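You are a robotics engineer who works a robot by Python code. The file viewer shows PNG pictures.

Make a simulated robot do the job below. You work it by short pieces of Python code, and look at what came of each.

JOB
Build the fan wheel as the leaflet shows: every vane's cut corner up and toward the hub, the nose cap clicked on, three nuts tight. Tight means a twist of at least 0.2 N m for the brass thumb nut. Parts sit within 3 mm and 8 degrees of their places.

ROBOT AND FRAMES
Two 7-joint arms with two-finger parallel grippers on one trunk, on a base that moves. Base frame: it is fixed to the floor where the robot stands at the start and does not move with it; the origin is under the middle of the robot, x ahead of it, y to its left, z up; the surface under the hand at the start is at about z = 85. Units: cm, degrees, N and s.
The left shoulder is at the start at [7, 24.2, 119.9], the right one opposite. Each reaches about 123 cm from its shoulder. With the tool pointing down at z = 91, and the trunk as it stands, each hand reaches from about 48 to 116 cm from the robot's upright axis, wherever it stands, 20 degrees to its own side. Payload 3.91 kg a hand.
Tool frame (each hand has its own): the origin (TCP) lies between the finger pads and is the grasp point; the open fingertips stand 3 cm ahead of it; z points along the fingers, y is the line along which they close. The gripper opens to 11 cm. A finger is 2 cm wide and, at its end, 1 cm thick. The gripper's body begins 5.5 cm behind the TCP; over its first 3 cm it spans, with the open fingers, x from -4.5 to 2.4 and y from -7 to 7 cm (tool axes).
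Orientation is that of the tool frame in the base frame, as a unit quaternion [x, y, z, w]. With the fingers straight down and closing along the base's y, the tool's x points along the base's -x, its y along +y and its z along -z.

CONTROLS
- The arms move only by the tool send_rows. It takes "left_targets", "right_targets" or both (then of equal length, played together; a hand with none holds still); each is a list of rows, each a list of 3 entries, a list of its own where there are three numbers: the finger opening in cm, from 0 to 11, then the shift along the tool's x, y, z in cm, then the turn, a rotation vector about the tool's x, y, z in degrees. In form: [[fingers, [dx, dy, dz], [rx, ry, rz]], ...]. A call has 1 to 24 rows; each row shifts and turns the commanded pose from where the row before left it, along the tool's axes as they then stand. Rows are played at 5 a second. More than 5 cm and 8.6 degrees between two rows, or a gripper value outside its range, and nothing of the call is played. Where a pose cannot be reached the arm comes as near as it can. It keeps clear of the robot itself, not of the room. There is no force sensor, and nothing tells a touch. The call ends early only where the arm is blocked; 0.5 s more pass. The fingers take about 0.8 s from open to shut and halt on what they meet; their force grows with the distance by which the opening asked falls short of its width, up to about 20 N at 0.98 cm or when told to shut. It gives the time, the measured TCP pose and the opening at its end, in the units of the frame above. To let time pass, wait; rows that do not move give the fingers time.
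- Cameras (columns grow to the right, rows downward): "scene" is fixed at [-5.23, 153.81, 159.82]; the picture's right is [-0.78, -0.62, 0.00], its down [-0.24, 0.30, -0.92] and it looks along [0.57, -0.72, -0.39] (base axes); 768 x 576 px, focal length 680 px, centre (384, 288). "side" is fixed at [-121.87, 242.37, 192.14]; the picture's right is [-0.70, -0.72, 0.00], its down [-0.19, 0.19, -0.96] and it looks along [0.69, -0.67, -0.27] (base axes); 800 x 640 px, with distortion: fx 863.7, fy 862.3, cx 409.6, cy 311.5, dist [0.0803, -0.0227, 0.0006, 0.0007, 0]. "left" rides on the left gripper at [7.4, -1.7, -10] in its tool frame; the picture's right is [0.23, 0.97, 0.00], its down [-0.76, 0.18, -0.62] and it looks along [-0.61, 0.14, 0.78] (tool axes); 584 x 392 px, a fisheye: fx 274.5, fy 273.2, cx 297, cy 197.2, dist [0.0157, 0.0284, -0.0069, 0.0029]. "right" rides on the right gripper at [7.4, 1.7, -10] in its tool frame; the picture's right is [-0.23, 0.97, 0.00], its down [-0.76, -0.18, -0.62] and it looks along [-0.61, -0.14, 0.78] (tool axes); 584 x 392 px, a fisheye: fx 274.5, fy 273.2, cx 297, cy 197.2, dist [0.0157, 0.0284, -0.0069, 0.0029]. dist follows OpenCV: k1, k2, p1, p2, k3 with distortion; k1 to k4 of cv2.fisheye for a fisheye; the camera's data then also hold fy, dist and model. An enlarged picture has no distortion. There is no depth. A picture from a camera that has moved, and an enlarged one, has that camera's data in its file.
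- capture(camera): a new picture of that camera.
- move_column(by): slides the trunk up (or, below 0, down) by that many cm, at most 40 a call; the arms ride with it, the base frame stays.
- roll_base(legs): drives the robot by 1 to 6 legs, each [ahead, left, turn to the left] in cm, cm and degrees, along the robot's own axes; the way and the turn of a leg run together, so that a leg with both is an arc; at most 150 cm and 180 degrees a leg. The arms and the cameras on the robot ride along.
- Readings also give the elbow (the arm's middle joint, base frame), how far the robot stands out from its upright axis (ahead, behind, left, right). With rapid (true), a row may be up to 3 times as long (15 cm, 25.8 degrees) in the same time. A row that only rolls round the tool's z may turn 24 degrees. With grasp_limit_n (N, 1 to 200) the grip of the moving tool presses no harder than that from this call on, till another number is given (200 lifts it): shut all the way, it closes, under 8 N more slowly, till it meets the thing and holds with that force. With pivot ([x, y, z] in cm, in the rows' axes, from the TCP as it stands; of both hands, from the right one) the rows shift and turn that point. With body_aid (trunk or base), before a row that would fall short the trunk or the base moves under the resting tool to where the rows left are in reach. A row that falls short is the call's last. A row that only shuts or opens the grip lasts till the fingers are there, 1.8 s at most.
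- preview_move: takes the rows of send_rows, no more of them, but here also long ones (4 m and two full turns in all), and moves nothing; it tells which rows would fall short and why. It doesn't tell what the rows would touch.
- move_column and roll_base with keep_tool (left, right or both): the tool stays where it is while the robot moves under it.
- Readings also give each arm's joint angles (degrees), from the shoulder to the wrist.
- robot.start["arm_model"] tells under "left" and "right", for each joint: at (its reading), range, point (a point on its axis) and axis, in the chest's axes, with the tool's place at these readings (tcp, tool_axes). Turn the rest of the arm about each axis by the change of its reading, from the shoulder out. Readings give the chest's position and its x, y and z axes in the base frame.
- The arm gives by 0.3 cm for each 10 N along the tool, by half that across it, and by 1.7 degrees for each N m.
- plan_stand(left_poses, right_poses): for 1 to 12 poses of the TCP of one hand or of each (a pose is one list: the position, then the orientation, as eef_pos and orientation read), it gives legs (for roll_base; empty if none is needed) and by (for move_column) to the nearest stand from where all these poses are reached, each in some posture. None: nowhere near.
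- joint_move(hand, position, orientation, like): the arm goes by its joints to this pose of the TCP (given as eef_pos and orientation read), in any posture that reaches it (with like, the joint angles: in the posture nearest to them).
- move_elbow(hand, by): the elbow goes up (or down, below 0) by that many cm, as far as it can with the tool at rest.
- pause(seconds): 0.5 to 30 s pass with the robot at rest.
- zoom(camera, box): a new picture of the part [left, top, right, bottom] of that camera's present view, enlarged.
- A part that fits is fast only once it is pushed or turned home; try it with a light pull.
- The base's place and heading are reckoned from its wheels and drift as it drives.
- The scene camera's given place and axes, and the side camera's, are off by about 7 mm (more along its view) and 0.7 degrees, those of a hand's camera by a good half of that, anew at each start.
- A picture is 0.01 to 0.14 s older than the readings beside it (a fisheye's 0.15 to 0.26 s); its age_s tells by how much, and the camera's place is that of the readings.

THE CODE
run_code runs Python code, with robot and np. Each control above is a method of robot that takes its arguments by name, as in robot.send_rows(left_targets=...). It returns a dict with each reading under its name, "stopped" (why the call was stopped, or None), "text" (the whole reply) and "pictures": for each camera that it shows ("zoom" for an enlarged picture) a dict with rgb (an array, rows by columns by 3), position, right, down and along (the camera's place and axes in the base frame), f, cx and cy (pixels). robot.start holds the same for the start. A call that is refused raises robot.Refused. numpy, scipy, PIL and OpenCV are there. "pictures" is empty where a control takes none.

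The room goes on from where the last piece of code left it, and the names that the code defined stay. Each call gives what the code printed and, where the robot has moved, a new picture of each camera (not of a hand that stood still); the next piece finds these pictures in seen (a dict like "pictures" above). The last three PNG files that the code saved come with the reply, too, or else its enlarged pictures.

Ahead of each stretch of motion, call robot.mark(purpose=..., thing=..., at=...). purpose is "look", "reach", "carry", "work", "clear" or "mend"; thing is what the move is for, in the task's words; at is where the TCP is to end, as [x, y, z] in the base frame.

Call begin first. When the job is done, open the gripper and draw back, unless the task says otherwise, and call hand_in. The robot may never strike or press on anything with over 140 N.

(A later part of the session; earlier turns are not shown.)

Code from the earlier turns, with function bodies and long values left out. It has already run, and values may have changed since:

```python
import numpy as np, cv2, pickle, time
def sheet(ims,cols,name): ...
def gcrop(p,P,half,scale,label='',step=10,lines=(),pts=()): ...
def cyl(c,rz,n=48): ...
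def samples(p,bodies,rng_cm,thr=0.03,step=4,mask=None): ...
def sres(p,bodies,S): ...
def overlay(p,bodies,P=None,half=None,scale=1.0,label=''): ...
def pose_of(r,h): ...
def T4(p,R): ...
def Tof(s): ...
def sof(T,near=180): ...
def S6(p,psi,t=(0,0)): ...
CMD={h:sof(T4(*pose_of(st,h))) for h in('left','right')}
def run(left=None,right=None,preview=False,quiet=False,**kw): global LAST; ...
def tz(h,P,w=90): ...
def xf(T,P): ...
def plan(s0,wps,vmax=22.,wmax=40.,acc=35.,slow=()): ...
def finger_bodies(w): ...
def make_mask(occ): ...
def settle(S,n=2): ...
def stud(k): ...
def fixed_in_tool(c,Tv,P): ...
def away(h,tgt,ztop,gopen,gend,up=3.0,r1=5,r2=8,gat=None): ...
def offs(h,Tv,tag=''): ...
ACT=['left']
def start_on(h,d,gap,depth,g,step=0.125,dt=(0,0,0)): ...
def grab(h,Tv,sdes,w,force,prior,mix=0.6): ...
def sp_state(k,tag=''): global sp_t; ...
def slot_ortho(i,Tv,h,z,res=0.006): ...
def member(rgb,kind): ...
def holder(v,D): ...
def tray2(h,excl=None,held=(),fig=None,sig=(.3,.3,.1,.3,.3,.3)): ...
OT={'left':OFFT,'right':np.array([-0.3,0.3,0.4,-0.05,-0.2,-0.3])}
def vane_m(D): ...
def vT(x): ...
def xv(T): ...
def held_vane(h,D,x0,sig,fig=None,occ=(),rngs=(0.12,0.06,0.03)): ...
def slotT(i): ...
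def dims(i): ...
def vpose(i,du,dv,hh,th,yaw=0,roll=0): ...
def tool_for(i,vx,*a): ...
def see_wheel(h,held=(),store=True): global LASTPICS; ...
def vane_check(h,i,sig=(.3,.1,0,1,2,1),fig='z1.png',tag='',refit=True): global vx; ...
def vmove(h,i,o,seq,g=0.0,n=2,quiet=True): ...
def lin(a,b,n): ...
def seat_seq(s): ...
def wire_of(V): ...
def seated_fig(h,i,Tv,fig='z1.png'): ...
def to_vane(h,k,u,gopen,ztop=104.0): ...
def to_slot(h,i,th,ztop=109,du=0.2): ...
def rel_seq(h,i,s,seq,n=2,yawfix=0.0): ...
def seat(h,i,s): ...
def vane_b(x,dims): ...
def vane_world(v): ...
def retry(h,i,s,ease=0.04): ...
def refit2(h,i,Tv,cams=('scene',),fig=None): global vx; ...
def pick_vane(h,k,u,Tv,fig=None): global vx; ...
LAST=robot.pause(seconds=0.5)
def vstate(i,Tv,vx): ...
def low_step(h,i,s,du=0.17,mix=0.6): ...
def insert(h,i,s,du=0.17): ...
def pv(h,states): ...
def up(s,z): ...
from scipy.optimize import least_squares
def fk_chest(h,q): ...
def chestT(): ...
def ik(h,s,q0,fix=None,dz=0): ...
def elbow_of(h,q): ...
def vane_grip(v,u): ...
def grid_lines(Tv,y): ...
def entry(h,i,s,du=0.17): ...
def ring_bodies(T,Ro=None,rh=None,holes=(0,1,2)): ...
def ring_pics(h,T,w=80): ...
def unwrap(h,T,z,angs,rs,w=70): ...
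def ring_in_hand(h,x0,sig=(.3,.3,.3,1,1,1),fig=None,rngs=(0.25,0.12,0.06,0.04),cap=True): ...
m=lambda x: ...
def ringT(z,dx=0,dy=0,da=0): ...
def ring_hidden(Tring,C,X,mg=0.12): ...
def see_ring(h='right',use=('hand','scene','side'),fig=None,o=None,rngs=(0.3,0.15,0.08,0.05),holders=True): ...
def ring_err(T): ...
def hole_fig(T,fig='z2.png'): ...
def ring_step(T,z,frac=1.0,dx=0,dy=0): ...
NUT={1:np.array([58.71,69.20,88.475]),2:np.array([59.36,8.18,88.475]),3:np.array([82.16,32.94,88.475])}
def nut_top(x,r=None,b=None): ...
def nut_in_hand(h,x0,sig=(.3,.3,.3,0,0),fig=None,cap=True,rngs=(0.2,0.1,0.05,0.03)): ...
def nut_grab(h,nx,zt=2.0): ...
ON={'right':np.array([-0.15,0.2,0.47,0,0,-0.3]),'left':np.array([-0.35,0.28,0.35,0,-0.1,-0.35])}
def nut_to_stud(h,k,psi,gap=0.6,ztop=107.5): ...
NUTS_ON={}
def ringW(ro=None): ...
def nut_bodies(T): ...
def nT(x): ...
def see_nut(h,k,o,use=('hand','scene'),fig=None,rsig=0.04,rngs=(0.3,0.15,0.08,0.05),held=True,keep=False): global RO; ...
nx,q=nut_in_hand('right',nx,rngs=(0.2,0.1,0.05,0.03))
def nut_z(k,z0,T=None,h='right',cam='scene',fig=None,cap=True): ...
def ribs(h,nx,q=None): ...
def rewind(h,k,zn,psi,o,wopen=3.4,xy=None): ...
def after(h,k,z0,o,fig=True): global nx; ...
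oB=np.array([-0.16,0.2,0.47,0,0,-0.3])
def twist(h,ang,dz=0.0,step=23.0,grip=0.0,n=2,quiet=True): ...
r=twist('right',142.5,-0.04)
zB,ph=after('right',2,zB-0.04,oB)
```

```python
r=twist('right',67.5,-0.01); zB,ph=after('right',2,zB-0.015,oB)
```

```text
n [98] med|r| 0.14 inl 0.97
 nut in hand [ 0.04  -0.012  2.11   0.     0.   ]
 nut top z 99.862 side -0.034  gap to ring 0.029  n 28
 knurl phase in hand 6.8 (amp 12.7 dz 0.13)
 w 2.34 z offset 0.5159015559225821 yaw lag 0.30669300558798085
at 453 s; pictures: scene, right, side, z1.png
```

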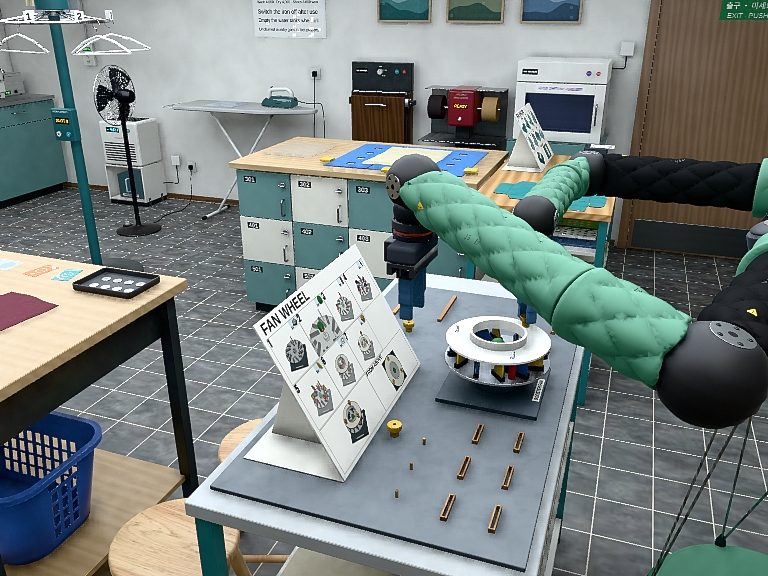

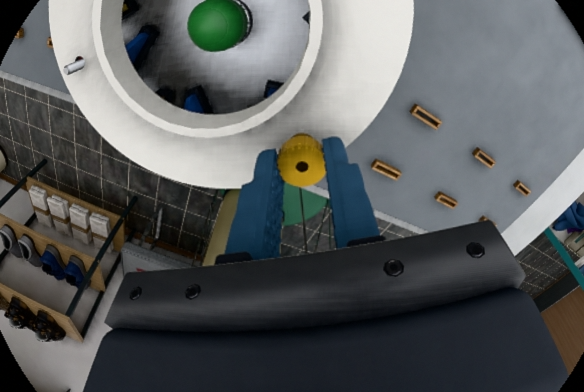

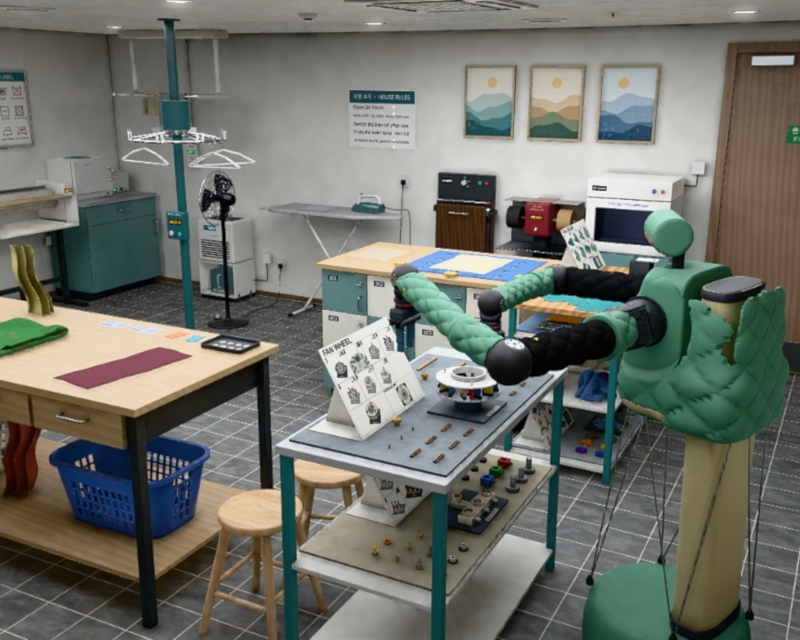

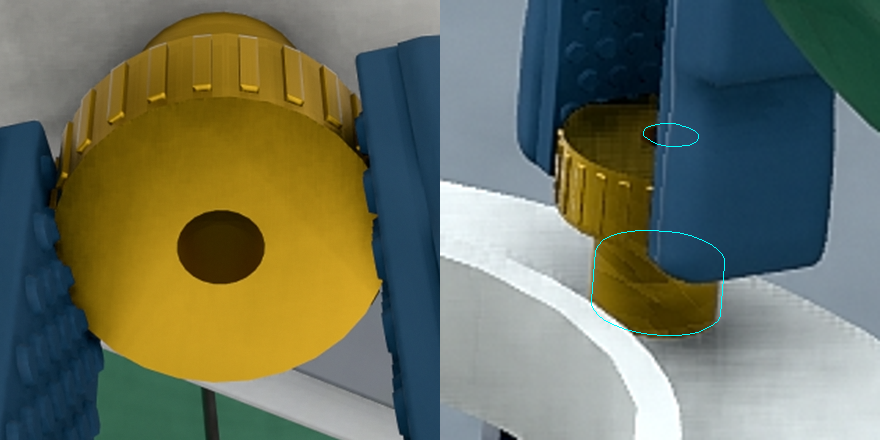

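```python
r=twist('right',22.5,0,step=8); zB,ph=after('right',2,zB,oB); print(LAST['right_joint angles'],CMD['right'])
```

```text
n [134] med|r| 0.65 inl 0.77
 nut in hand [-0.029  0.019  1.88   0.     0.   ]
 nut top z 99.873 side -0.065  gap to ring 0.040  n 20
 knurl phase in hand 6.9 (amp 10.6 dz 0.06)
 w 2.54 z offset 0.2964131457584358 yaw lag 0.10709603877956653
[88.9, -5.4, -87.9, 100.5, -91.0, 91.9, 72.3] [ 51.113  34.365 101.457  33.5     0.      0.3  ]
at 454 s; pictures: scene, right, side, z1.png
```

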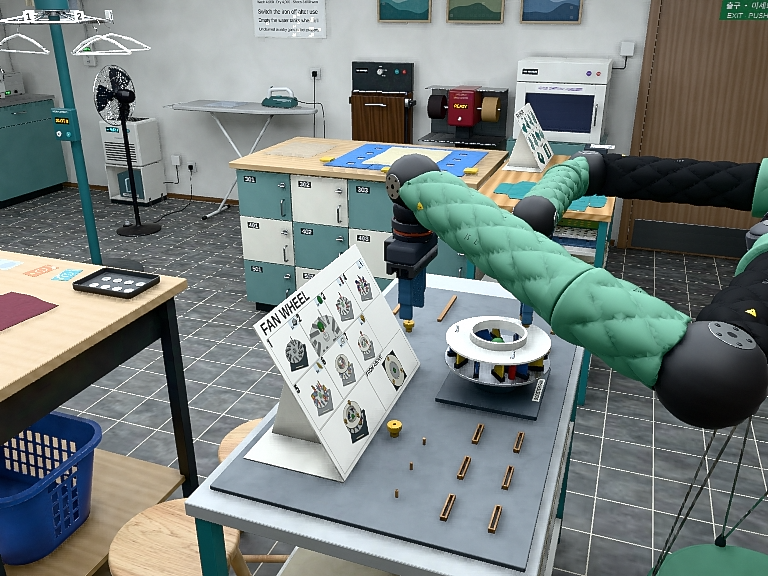

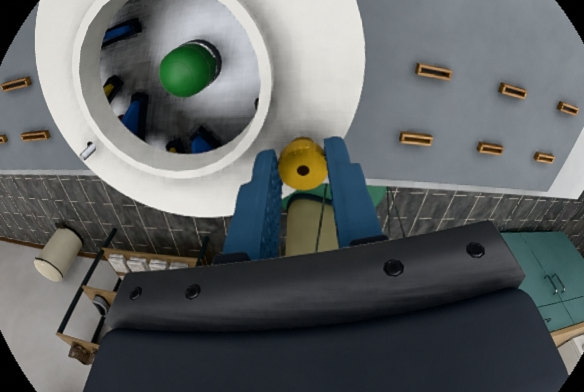

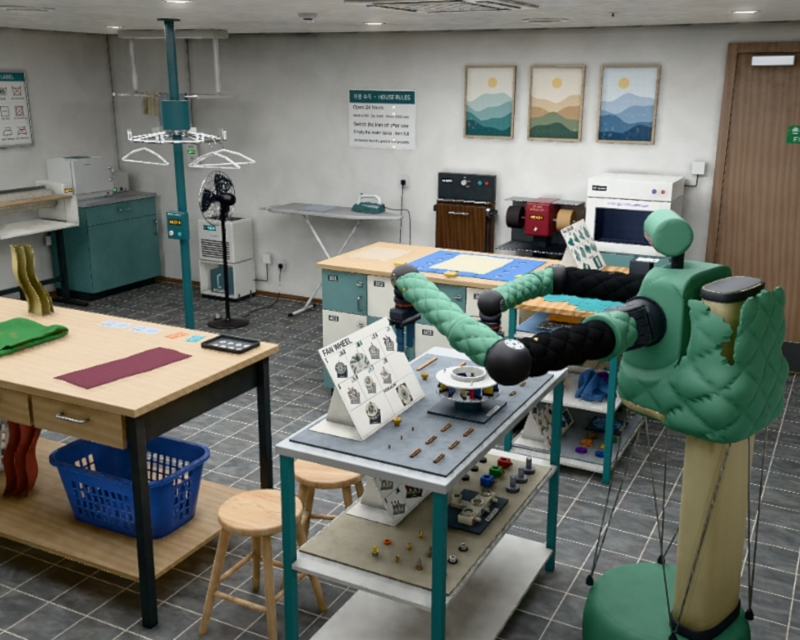

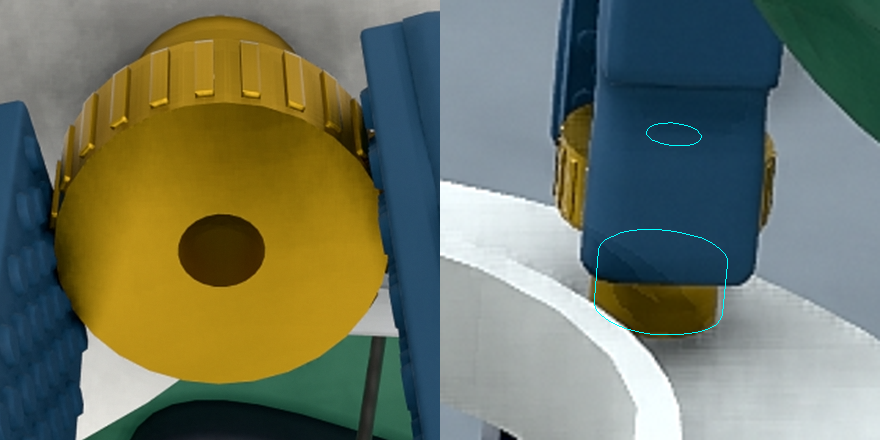

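```python
r=twist('right',22.5,0,step=8); zB,ph=after('right',2,99.85,oB); print(LAST['right_joint angles'],CMD['right'])
```

```text
n [83] med|r| 0.15 inl 0.99
 nut in hand [-0.217 -0.012  2.049  0.     0.   ]
 nut top z 99.843 side 0.050  gap to ring 0.010  n 24
 knurl phase in hand 14.1 (amp 13.2 dz 0.13)
 w 2.4 z offset 0.43590118617734674 yaw lag 0.021953910015628963
[88.8, -5.3, -87.8, 100.5, -91.0, 91.9, 94.9] [ 51.113  34.365 101.457  11.      0.      0.3  ]
at 455 s; pictures: scene, right, side, z1.png
```

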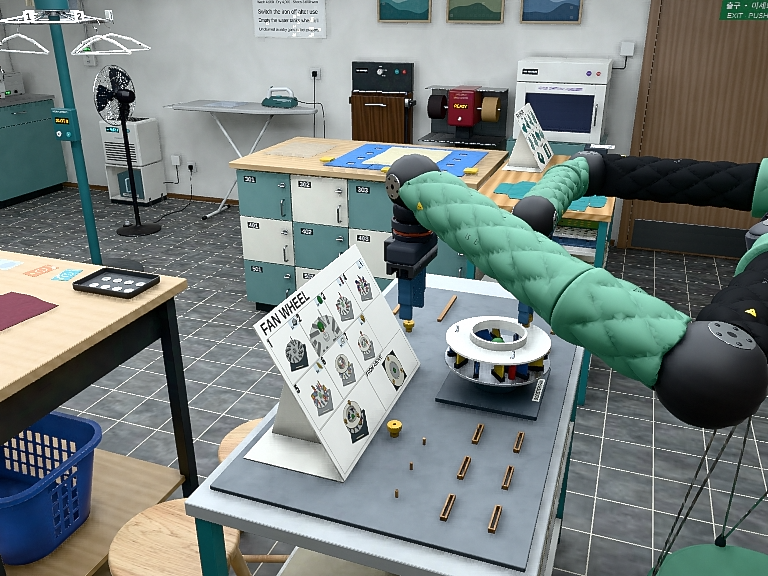

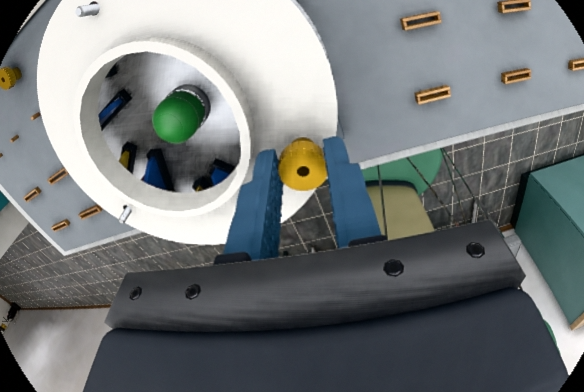

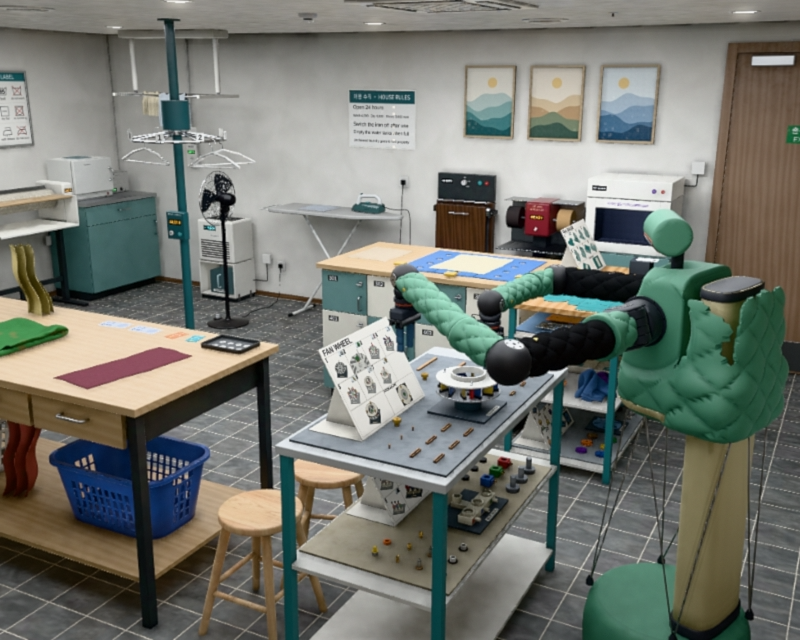

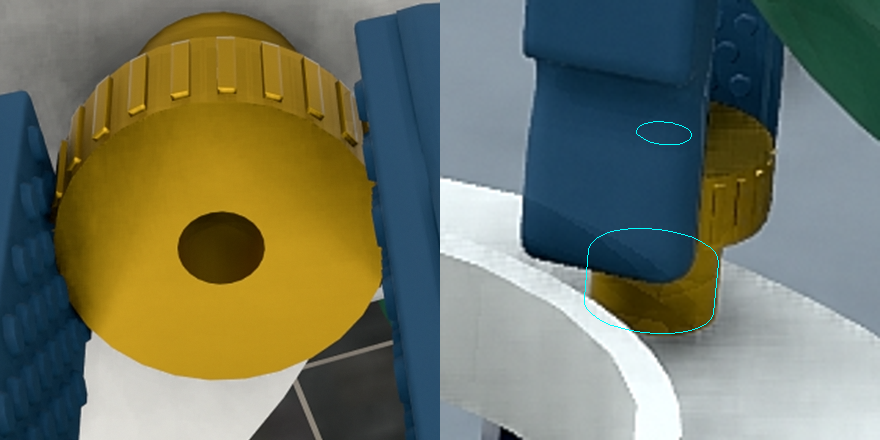

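```python
NUTS_ON[2]=99.84
tgR=S6([*NUT[3][:2],88.475+1.95+3.0],150)-OT['right']
SR,g=away('right',tgR,106.5,2.95,4.2,up=2.0,r1=3,r2=8); SR=settle(SR,1)
k0=next(i for i,s_ in enumerate(SR) if s_[2]>103.0)+1; gR=[2.95]*k0+[4.2]*(len(SR)-k0)
tgL=S6([*NUT[1][:2],88.475+1.95+3.0],197)-OT['left']
c=CMD['left'].copy(); a=tgL.copy(); a[2]=104
Sd=plan(c,[(a,6),(tgL,0)],slow=[(1,0.5,8)]); SL=settle([c]*(len(SR)-len(Sd)-3)+Sd,3)
r=run(left=(SL,4.4),right=(SR,gR),preview=True); assert 'every row' in r['text']
robot.mark(purpose='reach',thing='brass thumb nuts',at=list(tgL[:3]-[0,0,3]))
ACT[0]=None; r=run(left=(SL,4.4),right=(SR,gR))
nxL,qL=nut_in_hand('left',[0,0,4.95,0,0],rngs=(0.4,0.2,0.1,0.05,0.03)); nxR,qR=nut_in_hand('right',[0,0,4.95,0,0],rngs=(0.4,0.2,0.1,0.05,0.03))
sheet([overlay(qL,nut_top(nxL),scale=0.7),overlay(qR,nut_top(nxR),scale=0.7)],2,'z1.png')
```

```text
29 rows: every row is in reach
29 rows
left meas [ 58.95   69.04   92.88  196.682   0.097   0.13 ] -cmd [-0.14   0.09  -0.125 -0.268 -0.203 -0.27 ] w 4.38 J [58.5, 91.4, -66.6, 107.1, 87.8, -81.7, 32.8] elbow [9.52, 78.37, 119.97]
right meas [ 82.8    32.72   93.3   149.62    0.392   0.131] -cmd [ 0.34   0.07   0.275 -0.35   0.292 -0.069] w 4.21 J [84.8, -7.9, -89.7, 60.3, -95.0, 87.5, -81.4] elbow [59.9, -13.36, 115.2]
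t 461.5 stopped None chest [1.06, 0.92, 119.67]
n [273] med|r| 0.21 inl 1.00
 nut in hand [ 0.118 -0.094  4.73   0.     0.   ]
n [261] med|r| 0.21 inl 0.99
 nut in hand [ 0.18  -0.268  5.182  0.     0.   ]
at 462 s; pictures: scene, right, left, side, z1.png
```

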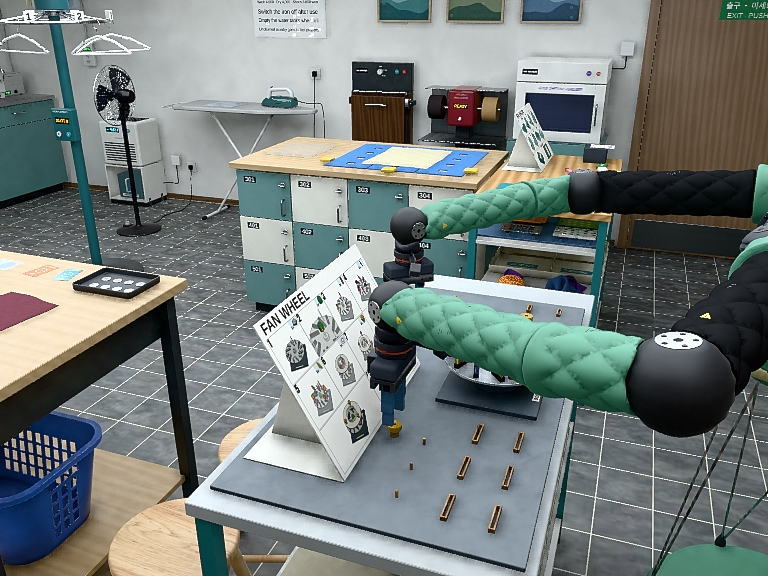

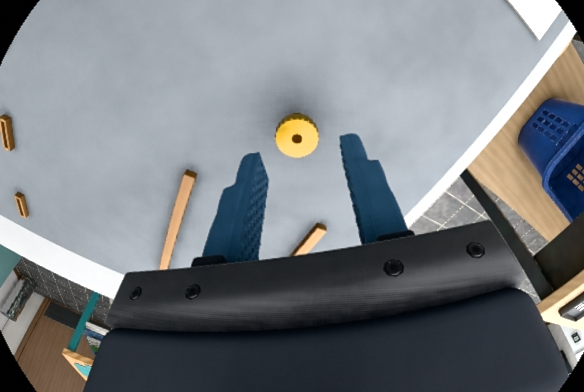

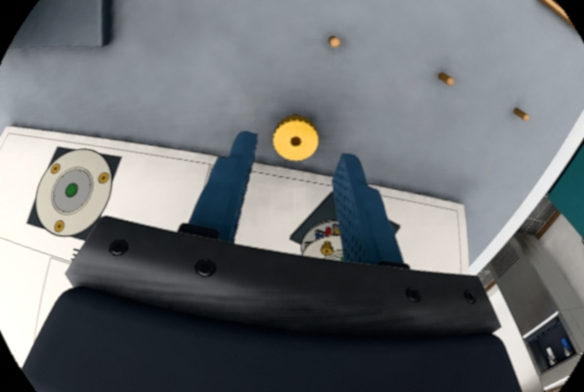

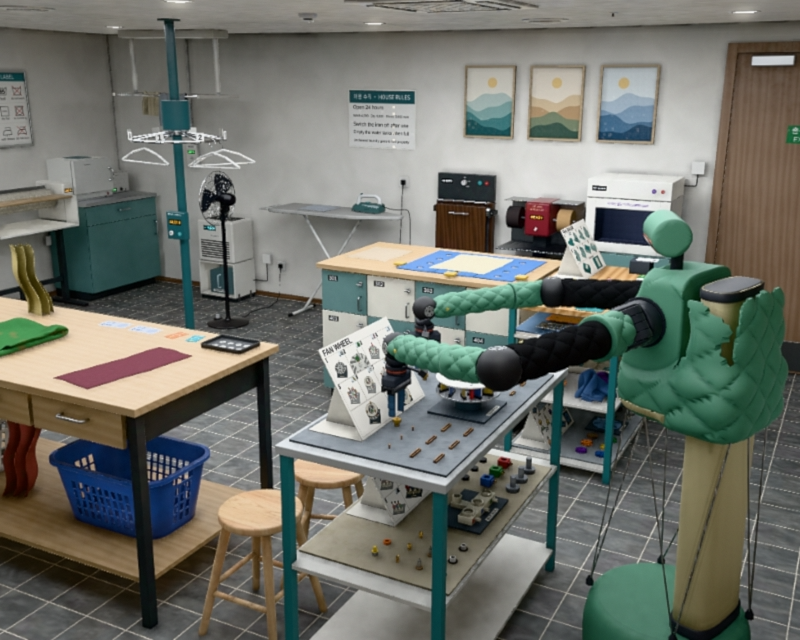

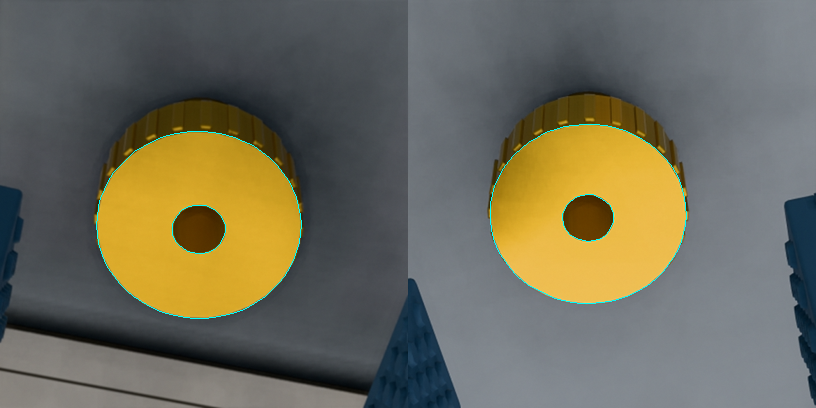

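```python
ACT[0]='left'
robot.mark(purpose='reach',thing='brass thumb nut',at=list(CMD['left'][:3]-[0,0,2.8]))
r=nut_grab('left',nxL)
nx,_=nut_in_hand('left',[0,0,2.0,0,0],fig='z1.png')
tg,S=nut_to_stud('left',1,299); r=run(left=(S,0.0),preview=True)
for s_ in S[::2]: print(s_[:4].round(1))
```

```text
6 rows
left meas [ 58.78   68.83   90.21  197.248  -0.148   0.209] -cmd [-0.25  -0.033 -0.035  0.298 -0.448 -0.191] w 2.37 J [56.7, 90.9, -67.7, 106.9, 86.9, -79.2, 33.6] elbow [9.96, 78.4, 119.56]
t 463.5 stopped None chest [1.07, 0.92, 119.67]
n [186] med|r| 0.54 inl 0.90
 nut in hand [ 0.036 -0.018  1.916  0.     0.   ]
25 rows: every row is in reach
[ 59.   68.9  90.8 197. ]
[ 59.   68.9  92.9 197. ]
[ 59.   68.8  99.5 197.4]
[ 57.7  66.7 106.7 207.9]
[ 55.8  63.5 107.5 223.6]
[ 53.9  60.3 107.5 239.3]
[ 52.   57.1 107.5 255.1]
[ 50.1  54.  107.5 270.8]
[ 48.2  50.8 107.5 286.6]
[ 46.8  48.5 106.1 298.2]
[ 46.7  48.3 104.1 299. ]
[ 46.7  48.3 103.5 299. ]
[ 46.7  48.3 103.5 299. ]
at 464 s; pictures: scene, left, side, z1.png
```

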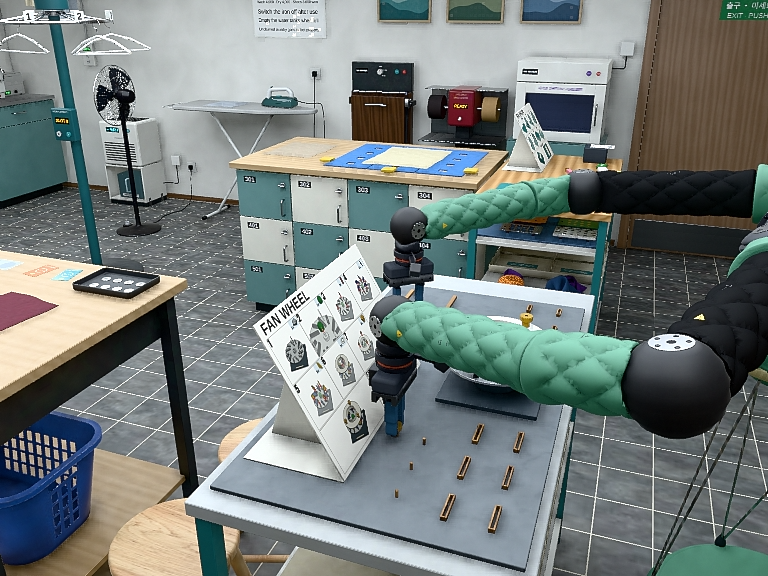

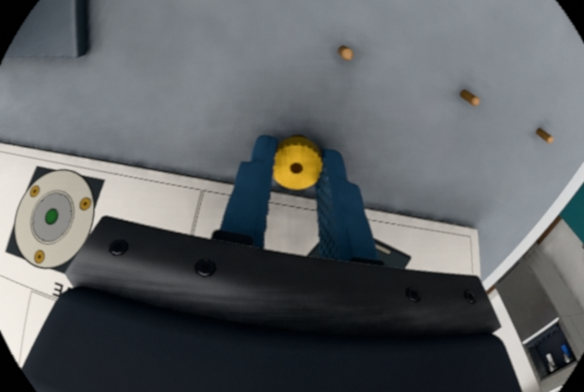

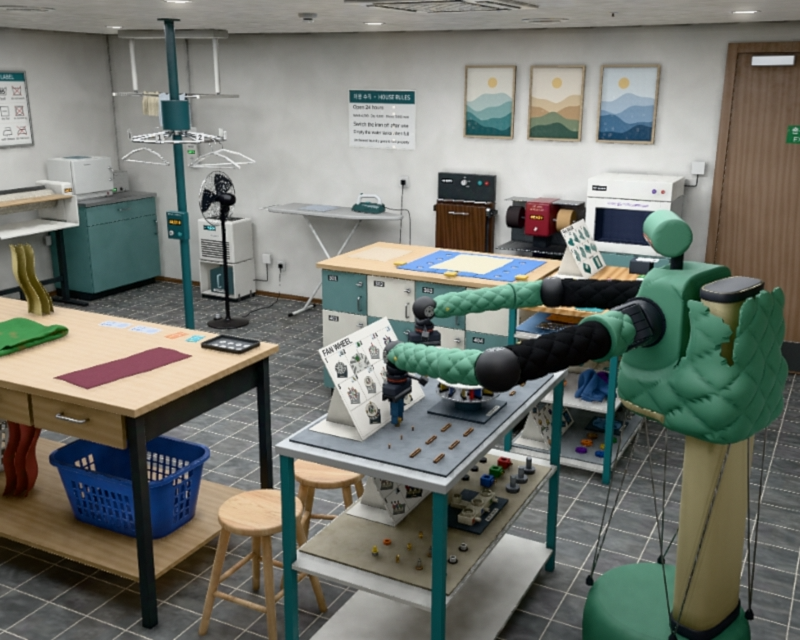

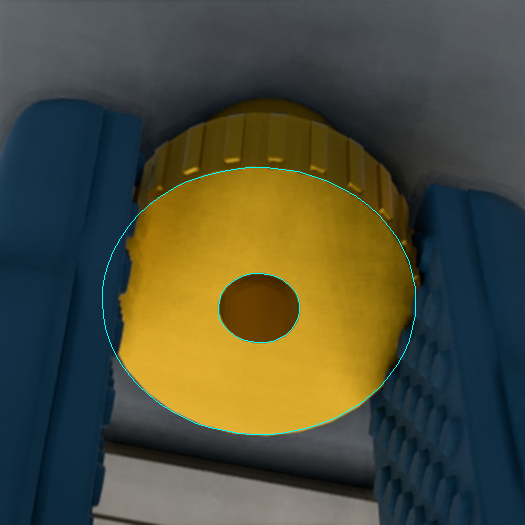

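```python
robot.mark(purpose='carry',thing='brass thumb nut',at=list(tg[:3]-[0,0,1.7]))
r=run(left=(S,0.0)); print([(k_,v) for k_,v in r.items() if 'allow' in k_])
nx,q=nut_in_hand('left',nx,rngs=(0.1,0.05,0.03))
TvL,b=see_nut('left',1,ON['left'],fig='all',rsig=0.03); offs('left',TvL,'nutC');
```

```text
25 rows
left meas [ 46.43   48.5   103.38  298.819  -0.336   0.332] -cmd [-0.24   0.207 -0.086 -0.181 -0.436 -0.018] w 2.37 J [64.5, 95.5, -61.0, 136.7, 94.2, -90.7, 160.8] elbow [5.93, 78.58, 122.31]
t 469.0 stopped None chest [1.0, 0.67, 119.58]
[("left joints allow a turn about the tool's z of", [330.0, -10.0])]
n [101] med|r| 0.35 inl 0.94
 nut in hand [ 0.013 -0.011  1.956  0.     0.   ]
('hand', 'scene') n [134, 152, 94, 95, 184, 172, 168, 44] med 0.24 inl 0.99 ring [ 0.038  0.051 -0.064] 
  nut bottom - stud tip [0.024 0.153 0.387] axis [0.568 0.397]
 off nutC [-0.265  0.447  0.176 -0.007 -0.497  0.218]
at 469 s; pictures: scene, left, side, z1.png
```

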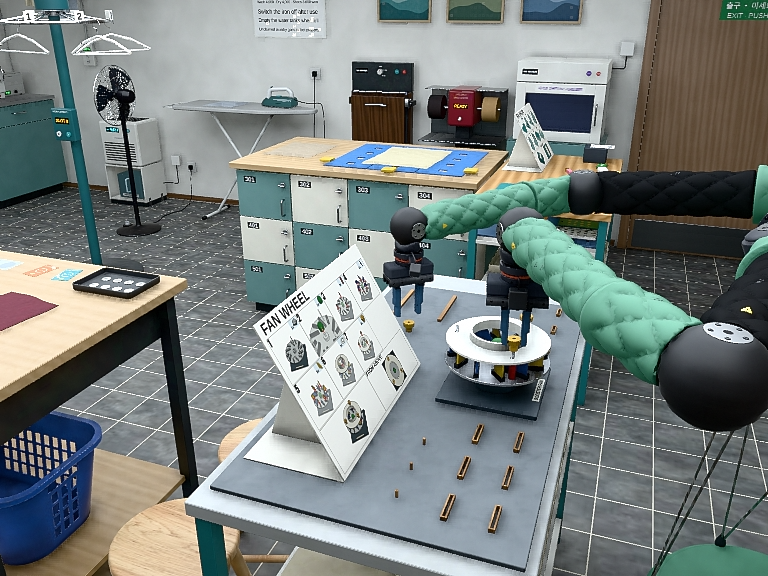

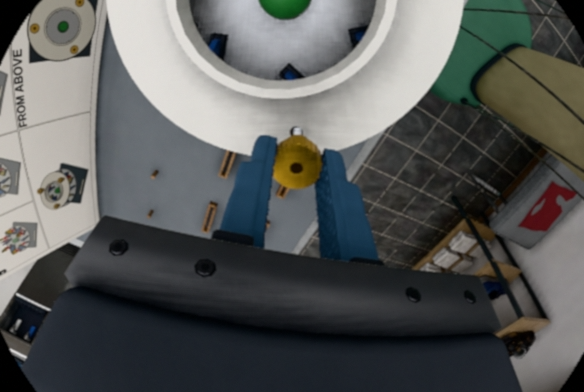

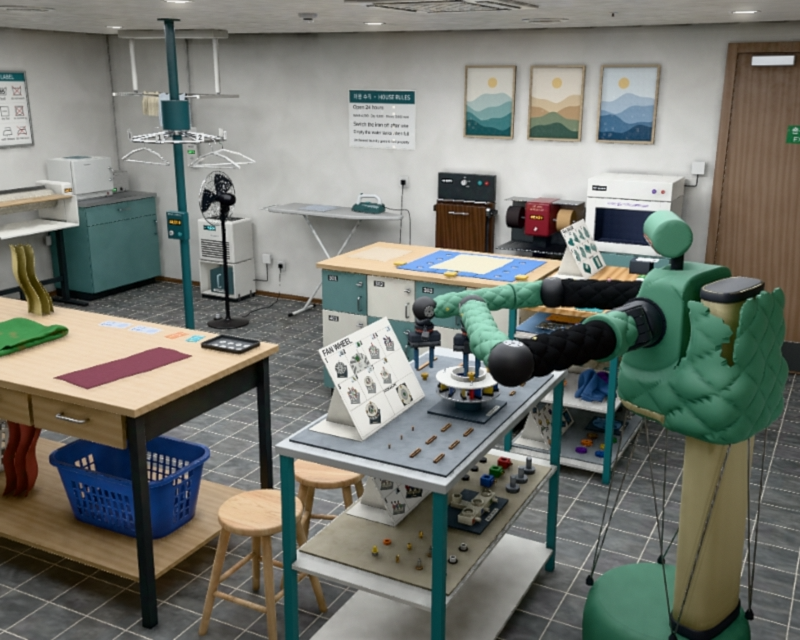

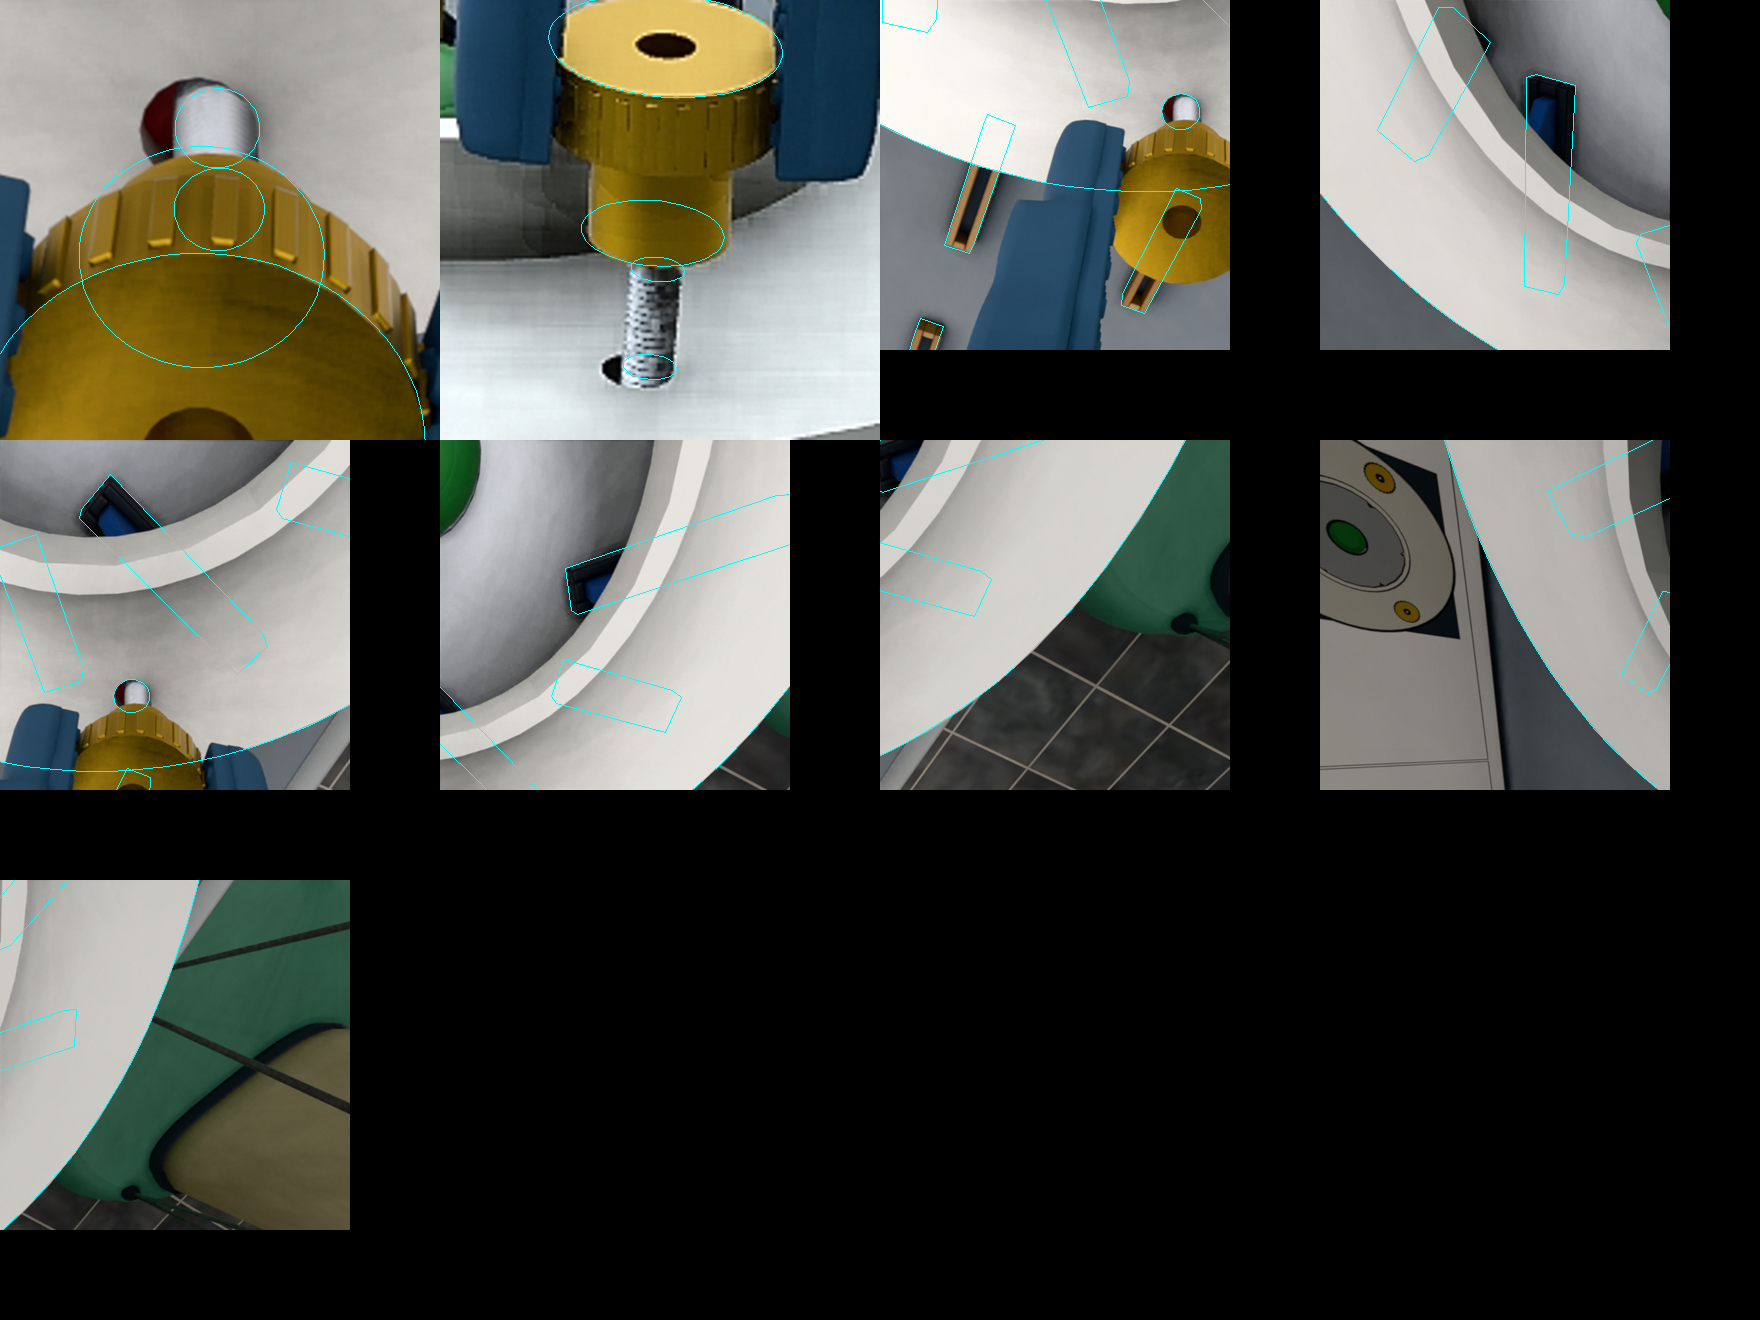

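```python
def nut_tilt(h,T,k,fig='z1.png'):
    global nx
    q=tz(h,np.array(nx[:3])+[0,0,1.0],84); qs=fixed_in_tool('scene',T,xf(T,nx[:3]+[0,0,1.2])); w=LAST[h+'_grip_width']
    m=lambda x:nut_top(x)+[(nut_bodies(nT(x))[1][0],'yellow',{'skip':lambda i,j:i<32 and j<32})]
    x=nx.copy(); x0=x.copy(); mf=make_mask(finger_bodies(w)); sig=np.array([.1,.1,.1,3,3])
    for rg in(0.15,0.08,0.04):
        hd=nut_bodies(nT(x))[0][0]; ctr=x[:3]; mh=make_mask([xf(nT(x),cyl([0,0],[(1.25,0),(1.25,-1)],32))])
        mk=lambda p,X,m_:(X[2]<3.2 and abs(X[1]-ctr[1])>0.85) or mf(p,X,m_) or (X[2]>2.6 and mh(p,X,m_))
        SS=[samples(p,m(x),rg,0.02,step=st,mask=mk) for p,st in((q,4),(qs,2))]
        f=lambda y:np.concatenate([sres(q,m(y),SS[0]),2*sres(qs,m(y),SS[1]),(y-x0)/sig*3])
        x=least_squares(f,x,loss='cauchy',f_scale=max(1,rg*12)).x
    nx=x; b=xf(T@nT(x),[0,0,-2.4])-stud(k); print(' nut',x,[np.bincount(S[:,0].astype(int)).tolist() for S in SS],'bottom-tip',b,'axis',np.degrees((T@nT(x))[:2,2]))
    if fig: sheet([overlay(q,m(x),scale=0.8),overlay(qs,m(x),x[:3]+[0,0,1.2],85,2.75)],2,fig)
    return b
b=nut_tilt('left',TvL,1)
```

```text
nut [ 0.009 -0.011  1.964 -1.543 -0.828] [[39, 65, 38], [56, 25, 38]] bottom-tip [-0.051  0.155  0.381] axis [2.319 0.421]
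at 469 s; pictures: z1.png
```

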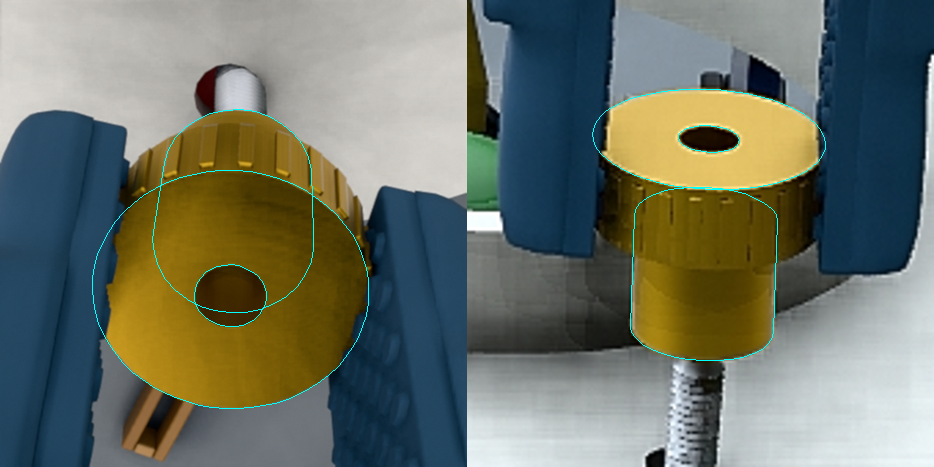

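```python
oC=sof(TvL,299)-CMD['left']; c=CMD['left'].copy()
ax=np.degrees((TvL@nT(nx))[:2,2]); s1=sof(TvL,299); s1[4]+=ax[1]*0.75; s1[5]-=ax[0]*0.75
b1=xf(Tof(s1)@nT(nx),[0,0,-2.4])-stud(1); s1[:3]+=np.array([0,0,0.12])-b1; d=s1-sof(TvL,299); d[:2]+=0.15*b[:2]; print(d)
robot.mark(purpose='work',thing='brass thumb nut',at=list(c[:3]-[0,0,1.6]))
r=run(left=(settle([c+d*k for k in(0.35,0.75,1)],3),0.0))
TvL,b=see_nut('left',1,oC,fig=True,rsig=0.02); offs('left',TvL,'nutC low');
```

```text
[-0.089 -0.156 -0.26   0.     0.316 -1.739]
6 rows
left meas [ 46.37   48.18  103.34  298.819   0.246  -1.609] -cmd [-0.211  0.043  0.133 -0.181 -0.169 -0.221] w 2.37 J [64.4, 96.2, -61.1, 137.8, 92.5, -89.2, 161.2] elbow [5.47, 78.65, 122.26]
t 470.3 stopped None chest [0.98, 0.67, 119.58]
('hand', 'scene') n [137, 96, 171, 116, 94, 168, 174, 41] med 0.25 inl 1.00 ring [ 0.039  0.05  -0.065] 
  nut bottom - stud tip [-0.028  0.037  0.311] axis [ 0.459 -0.069]
 off nutC low [-0.294  0.448  0.367 -0.063 -0.325  0.096]
at 470 s; pictures: scene, side, z1.png
```

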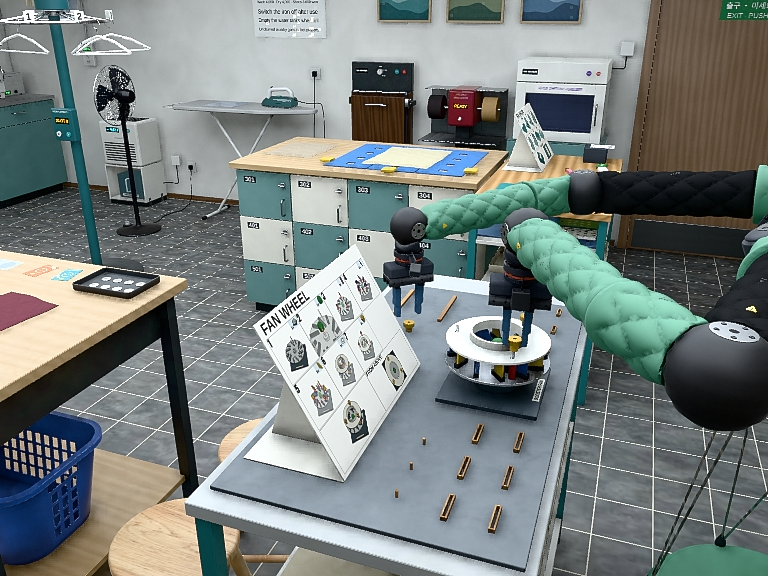

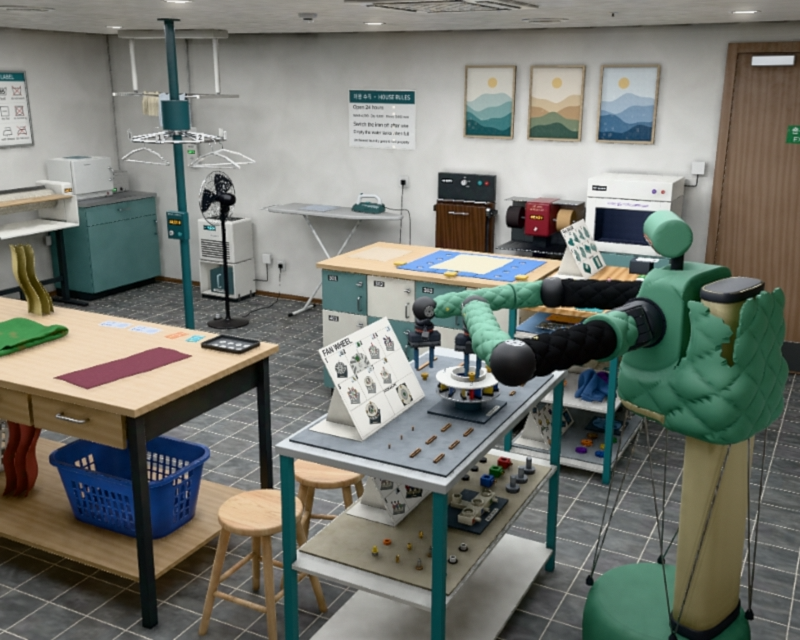

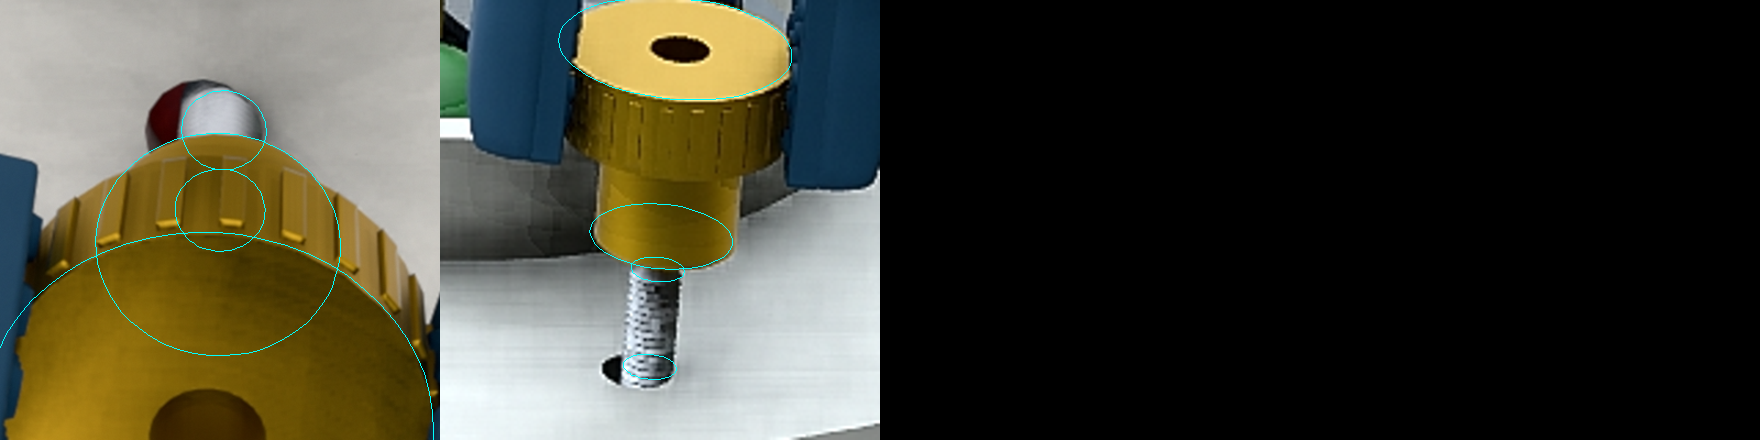

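```python
oC=sof(TvL,299)-CMD['left']
TvL,b=see_nut('left',1,oC,fig=True,rsig=0.02); offs('left',TvL,'nutC low');
```

```text
('hand', 'scene') n [121, 169, 91, 94, 138, 182, 170, 167, 41] med 0.24 inl 1.00 ring [ 0.039  0.052 -0.066] 
  nut bottom - stud tip [-0.031  0.036  0.31 ] axis [ 0.449 -0.082]
 off nutC low [-0.298  0.445  0.366 -0.061 -0.311  0.086]
at 470 s; pictures: z1.png
```

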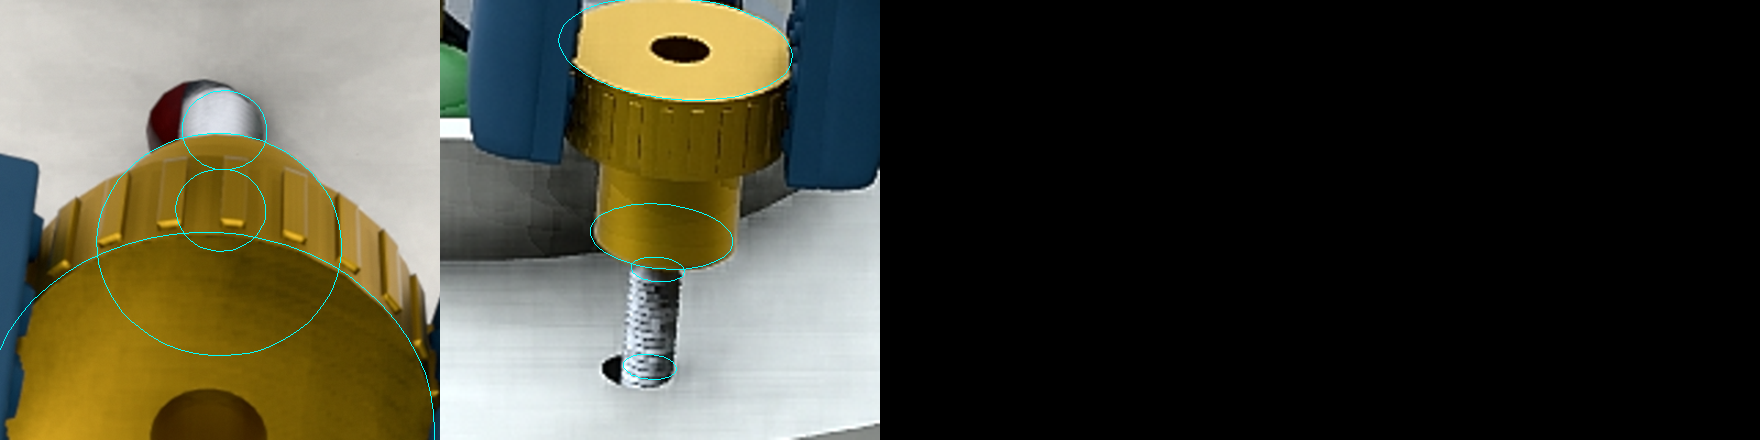

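```python
c=CMD['left'].copy(); lat=np.array([0.055,-0.015,0,0,0,0]); dz=np.array([0,0,-0.72,0,0,0])
r=run(left=(settle([c+lat*a+dz*b_ for a,b_ in((0.7,0.15),(1,0.33),(1,0.5),(1,0.68),(1,0.86),(1,1))],3),0.0))
TvL,b=see_nut('left',1,oC,fig=True,rsig=0.02); offs('left',TvL,'nutC in');
```

```text
9 rows
left meas [ 46.44   48.29  102.45  299.075   0.349  -1.667] -cmd [-0.196  0.168 -0.037  0.075 -0.067 -0.278] w 2.37 J [63.7, 96.0, -61.6, 137.9, 91.5, -88.6, 161.5] elbow [5.58, 78.19, 122.59]
t 472.2 stopped None chest [1.0, 0.7, 119.58]
('hand', 'scene') n [131, 96, 79, 125, 166, 169, 181, 102, 41] med 0.25 inl 0.99 ring [ 0.033  0.038 -0.047] 
  nut bottom - stud tip [ 0.02  -0.028 -0.495] axis [ 0.435 -0.127]
 off nutC in [-0.303  0.393  0.281 -0.109 -0.268  0.073]
at 472 s; pictures: scene, left, side, z1.png
```

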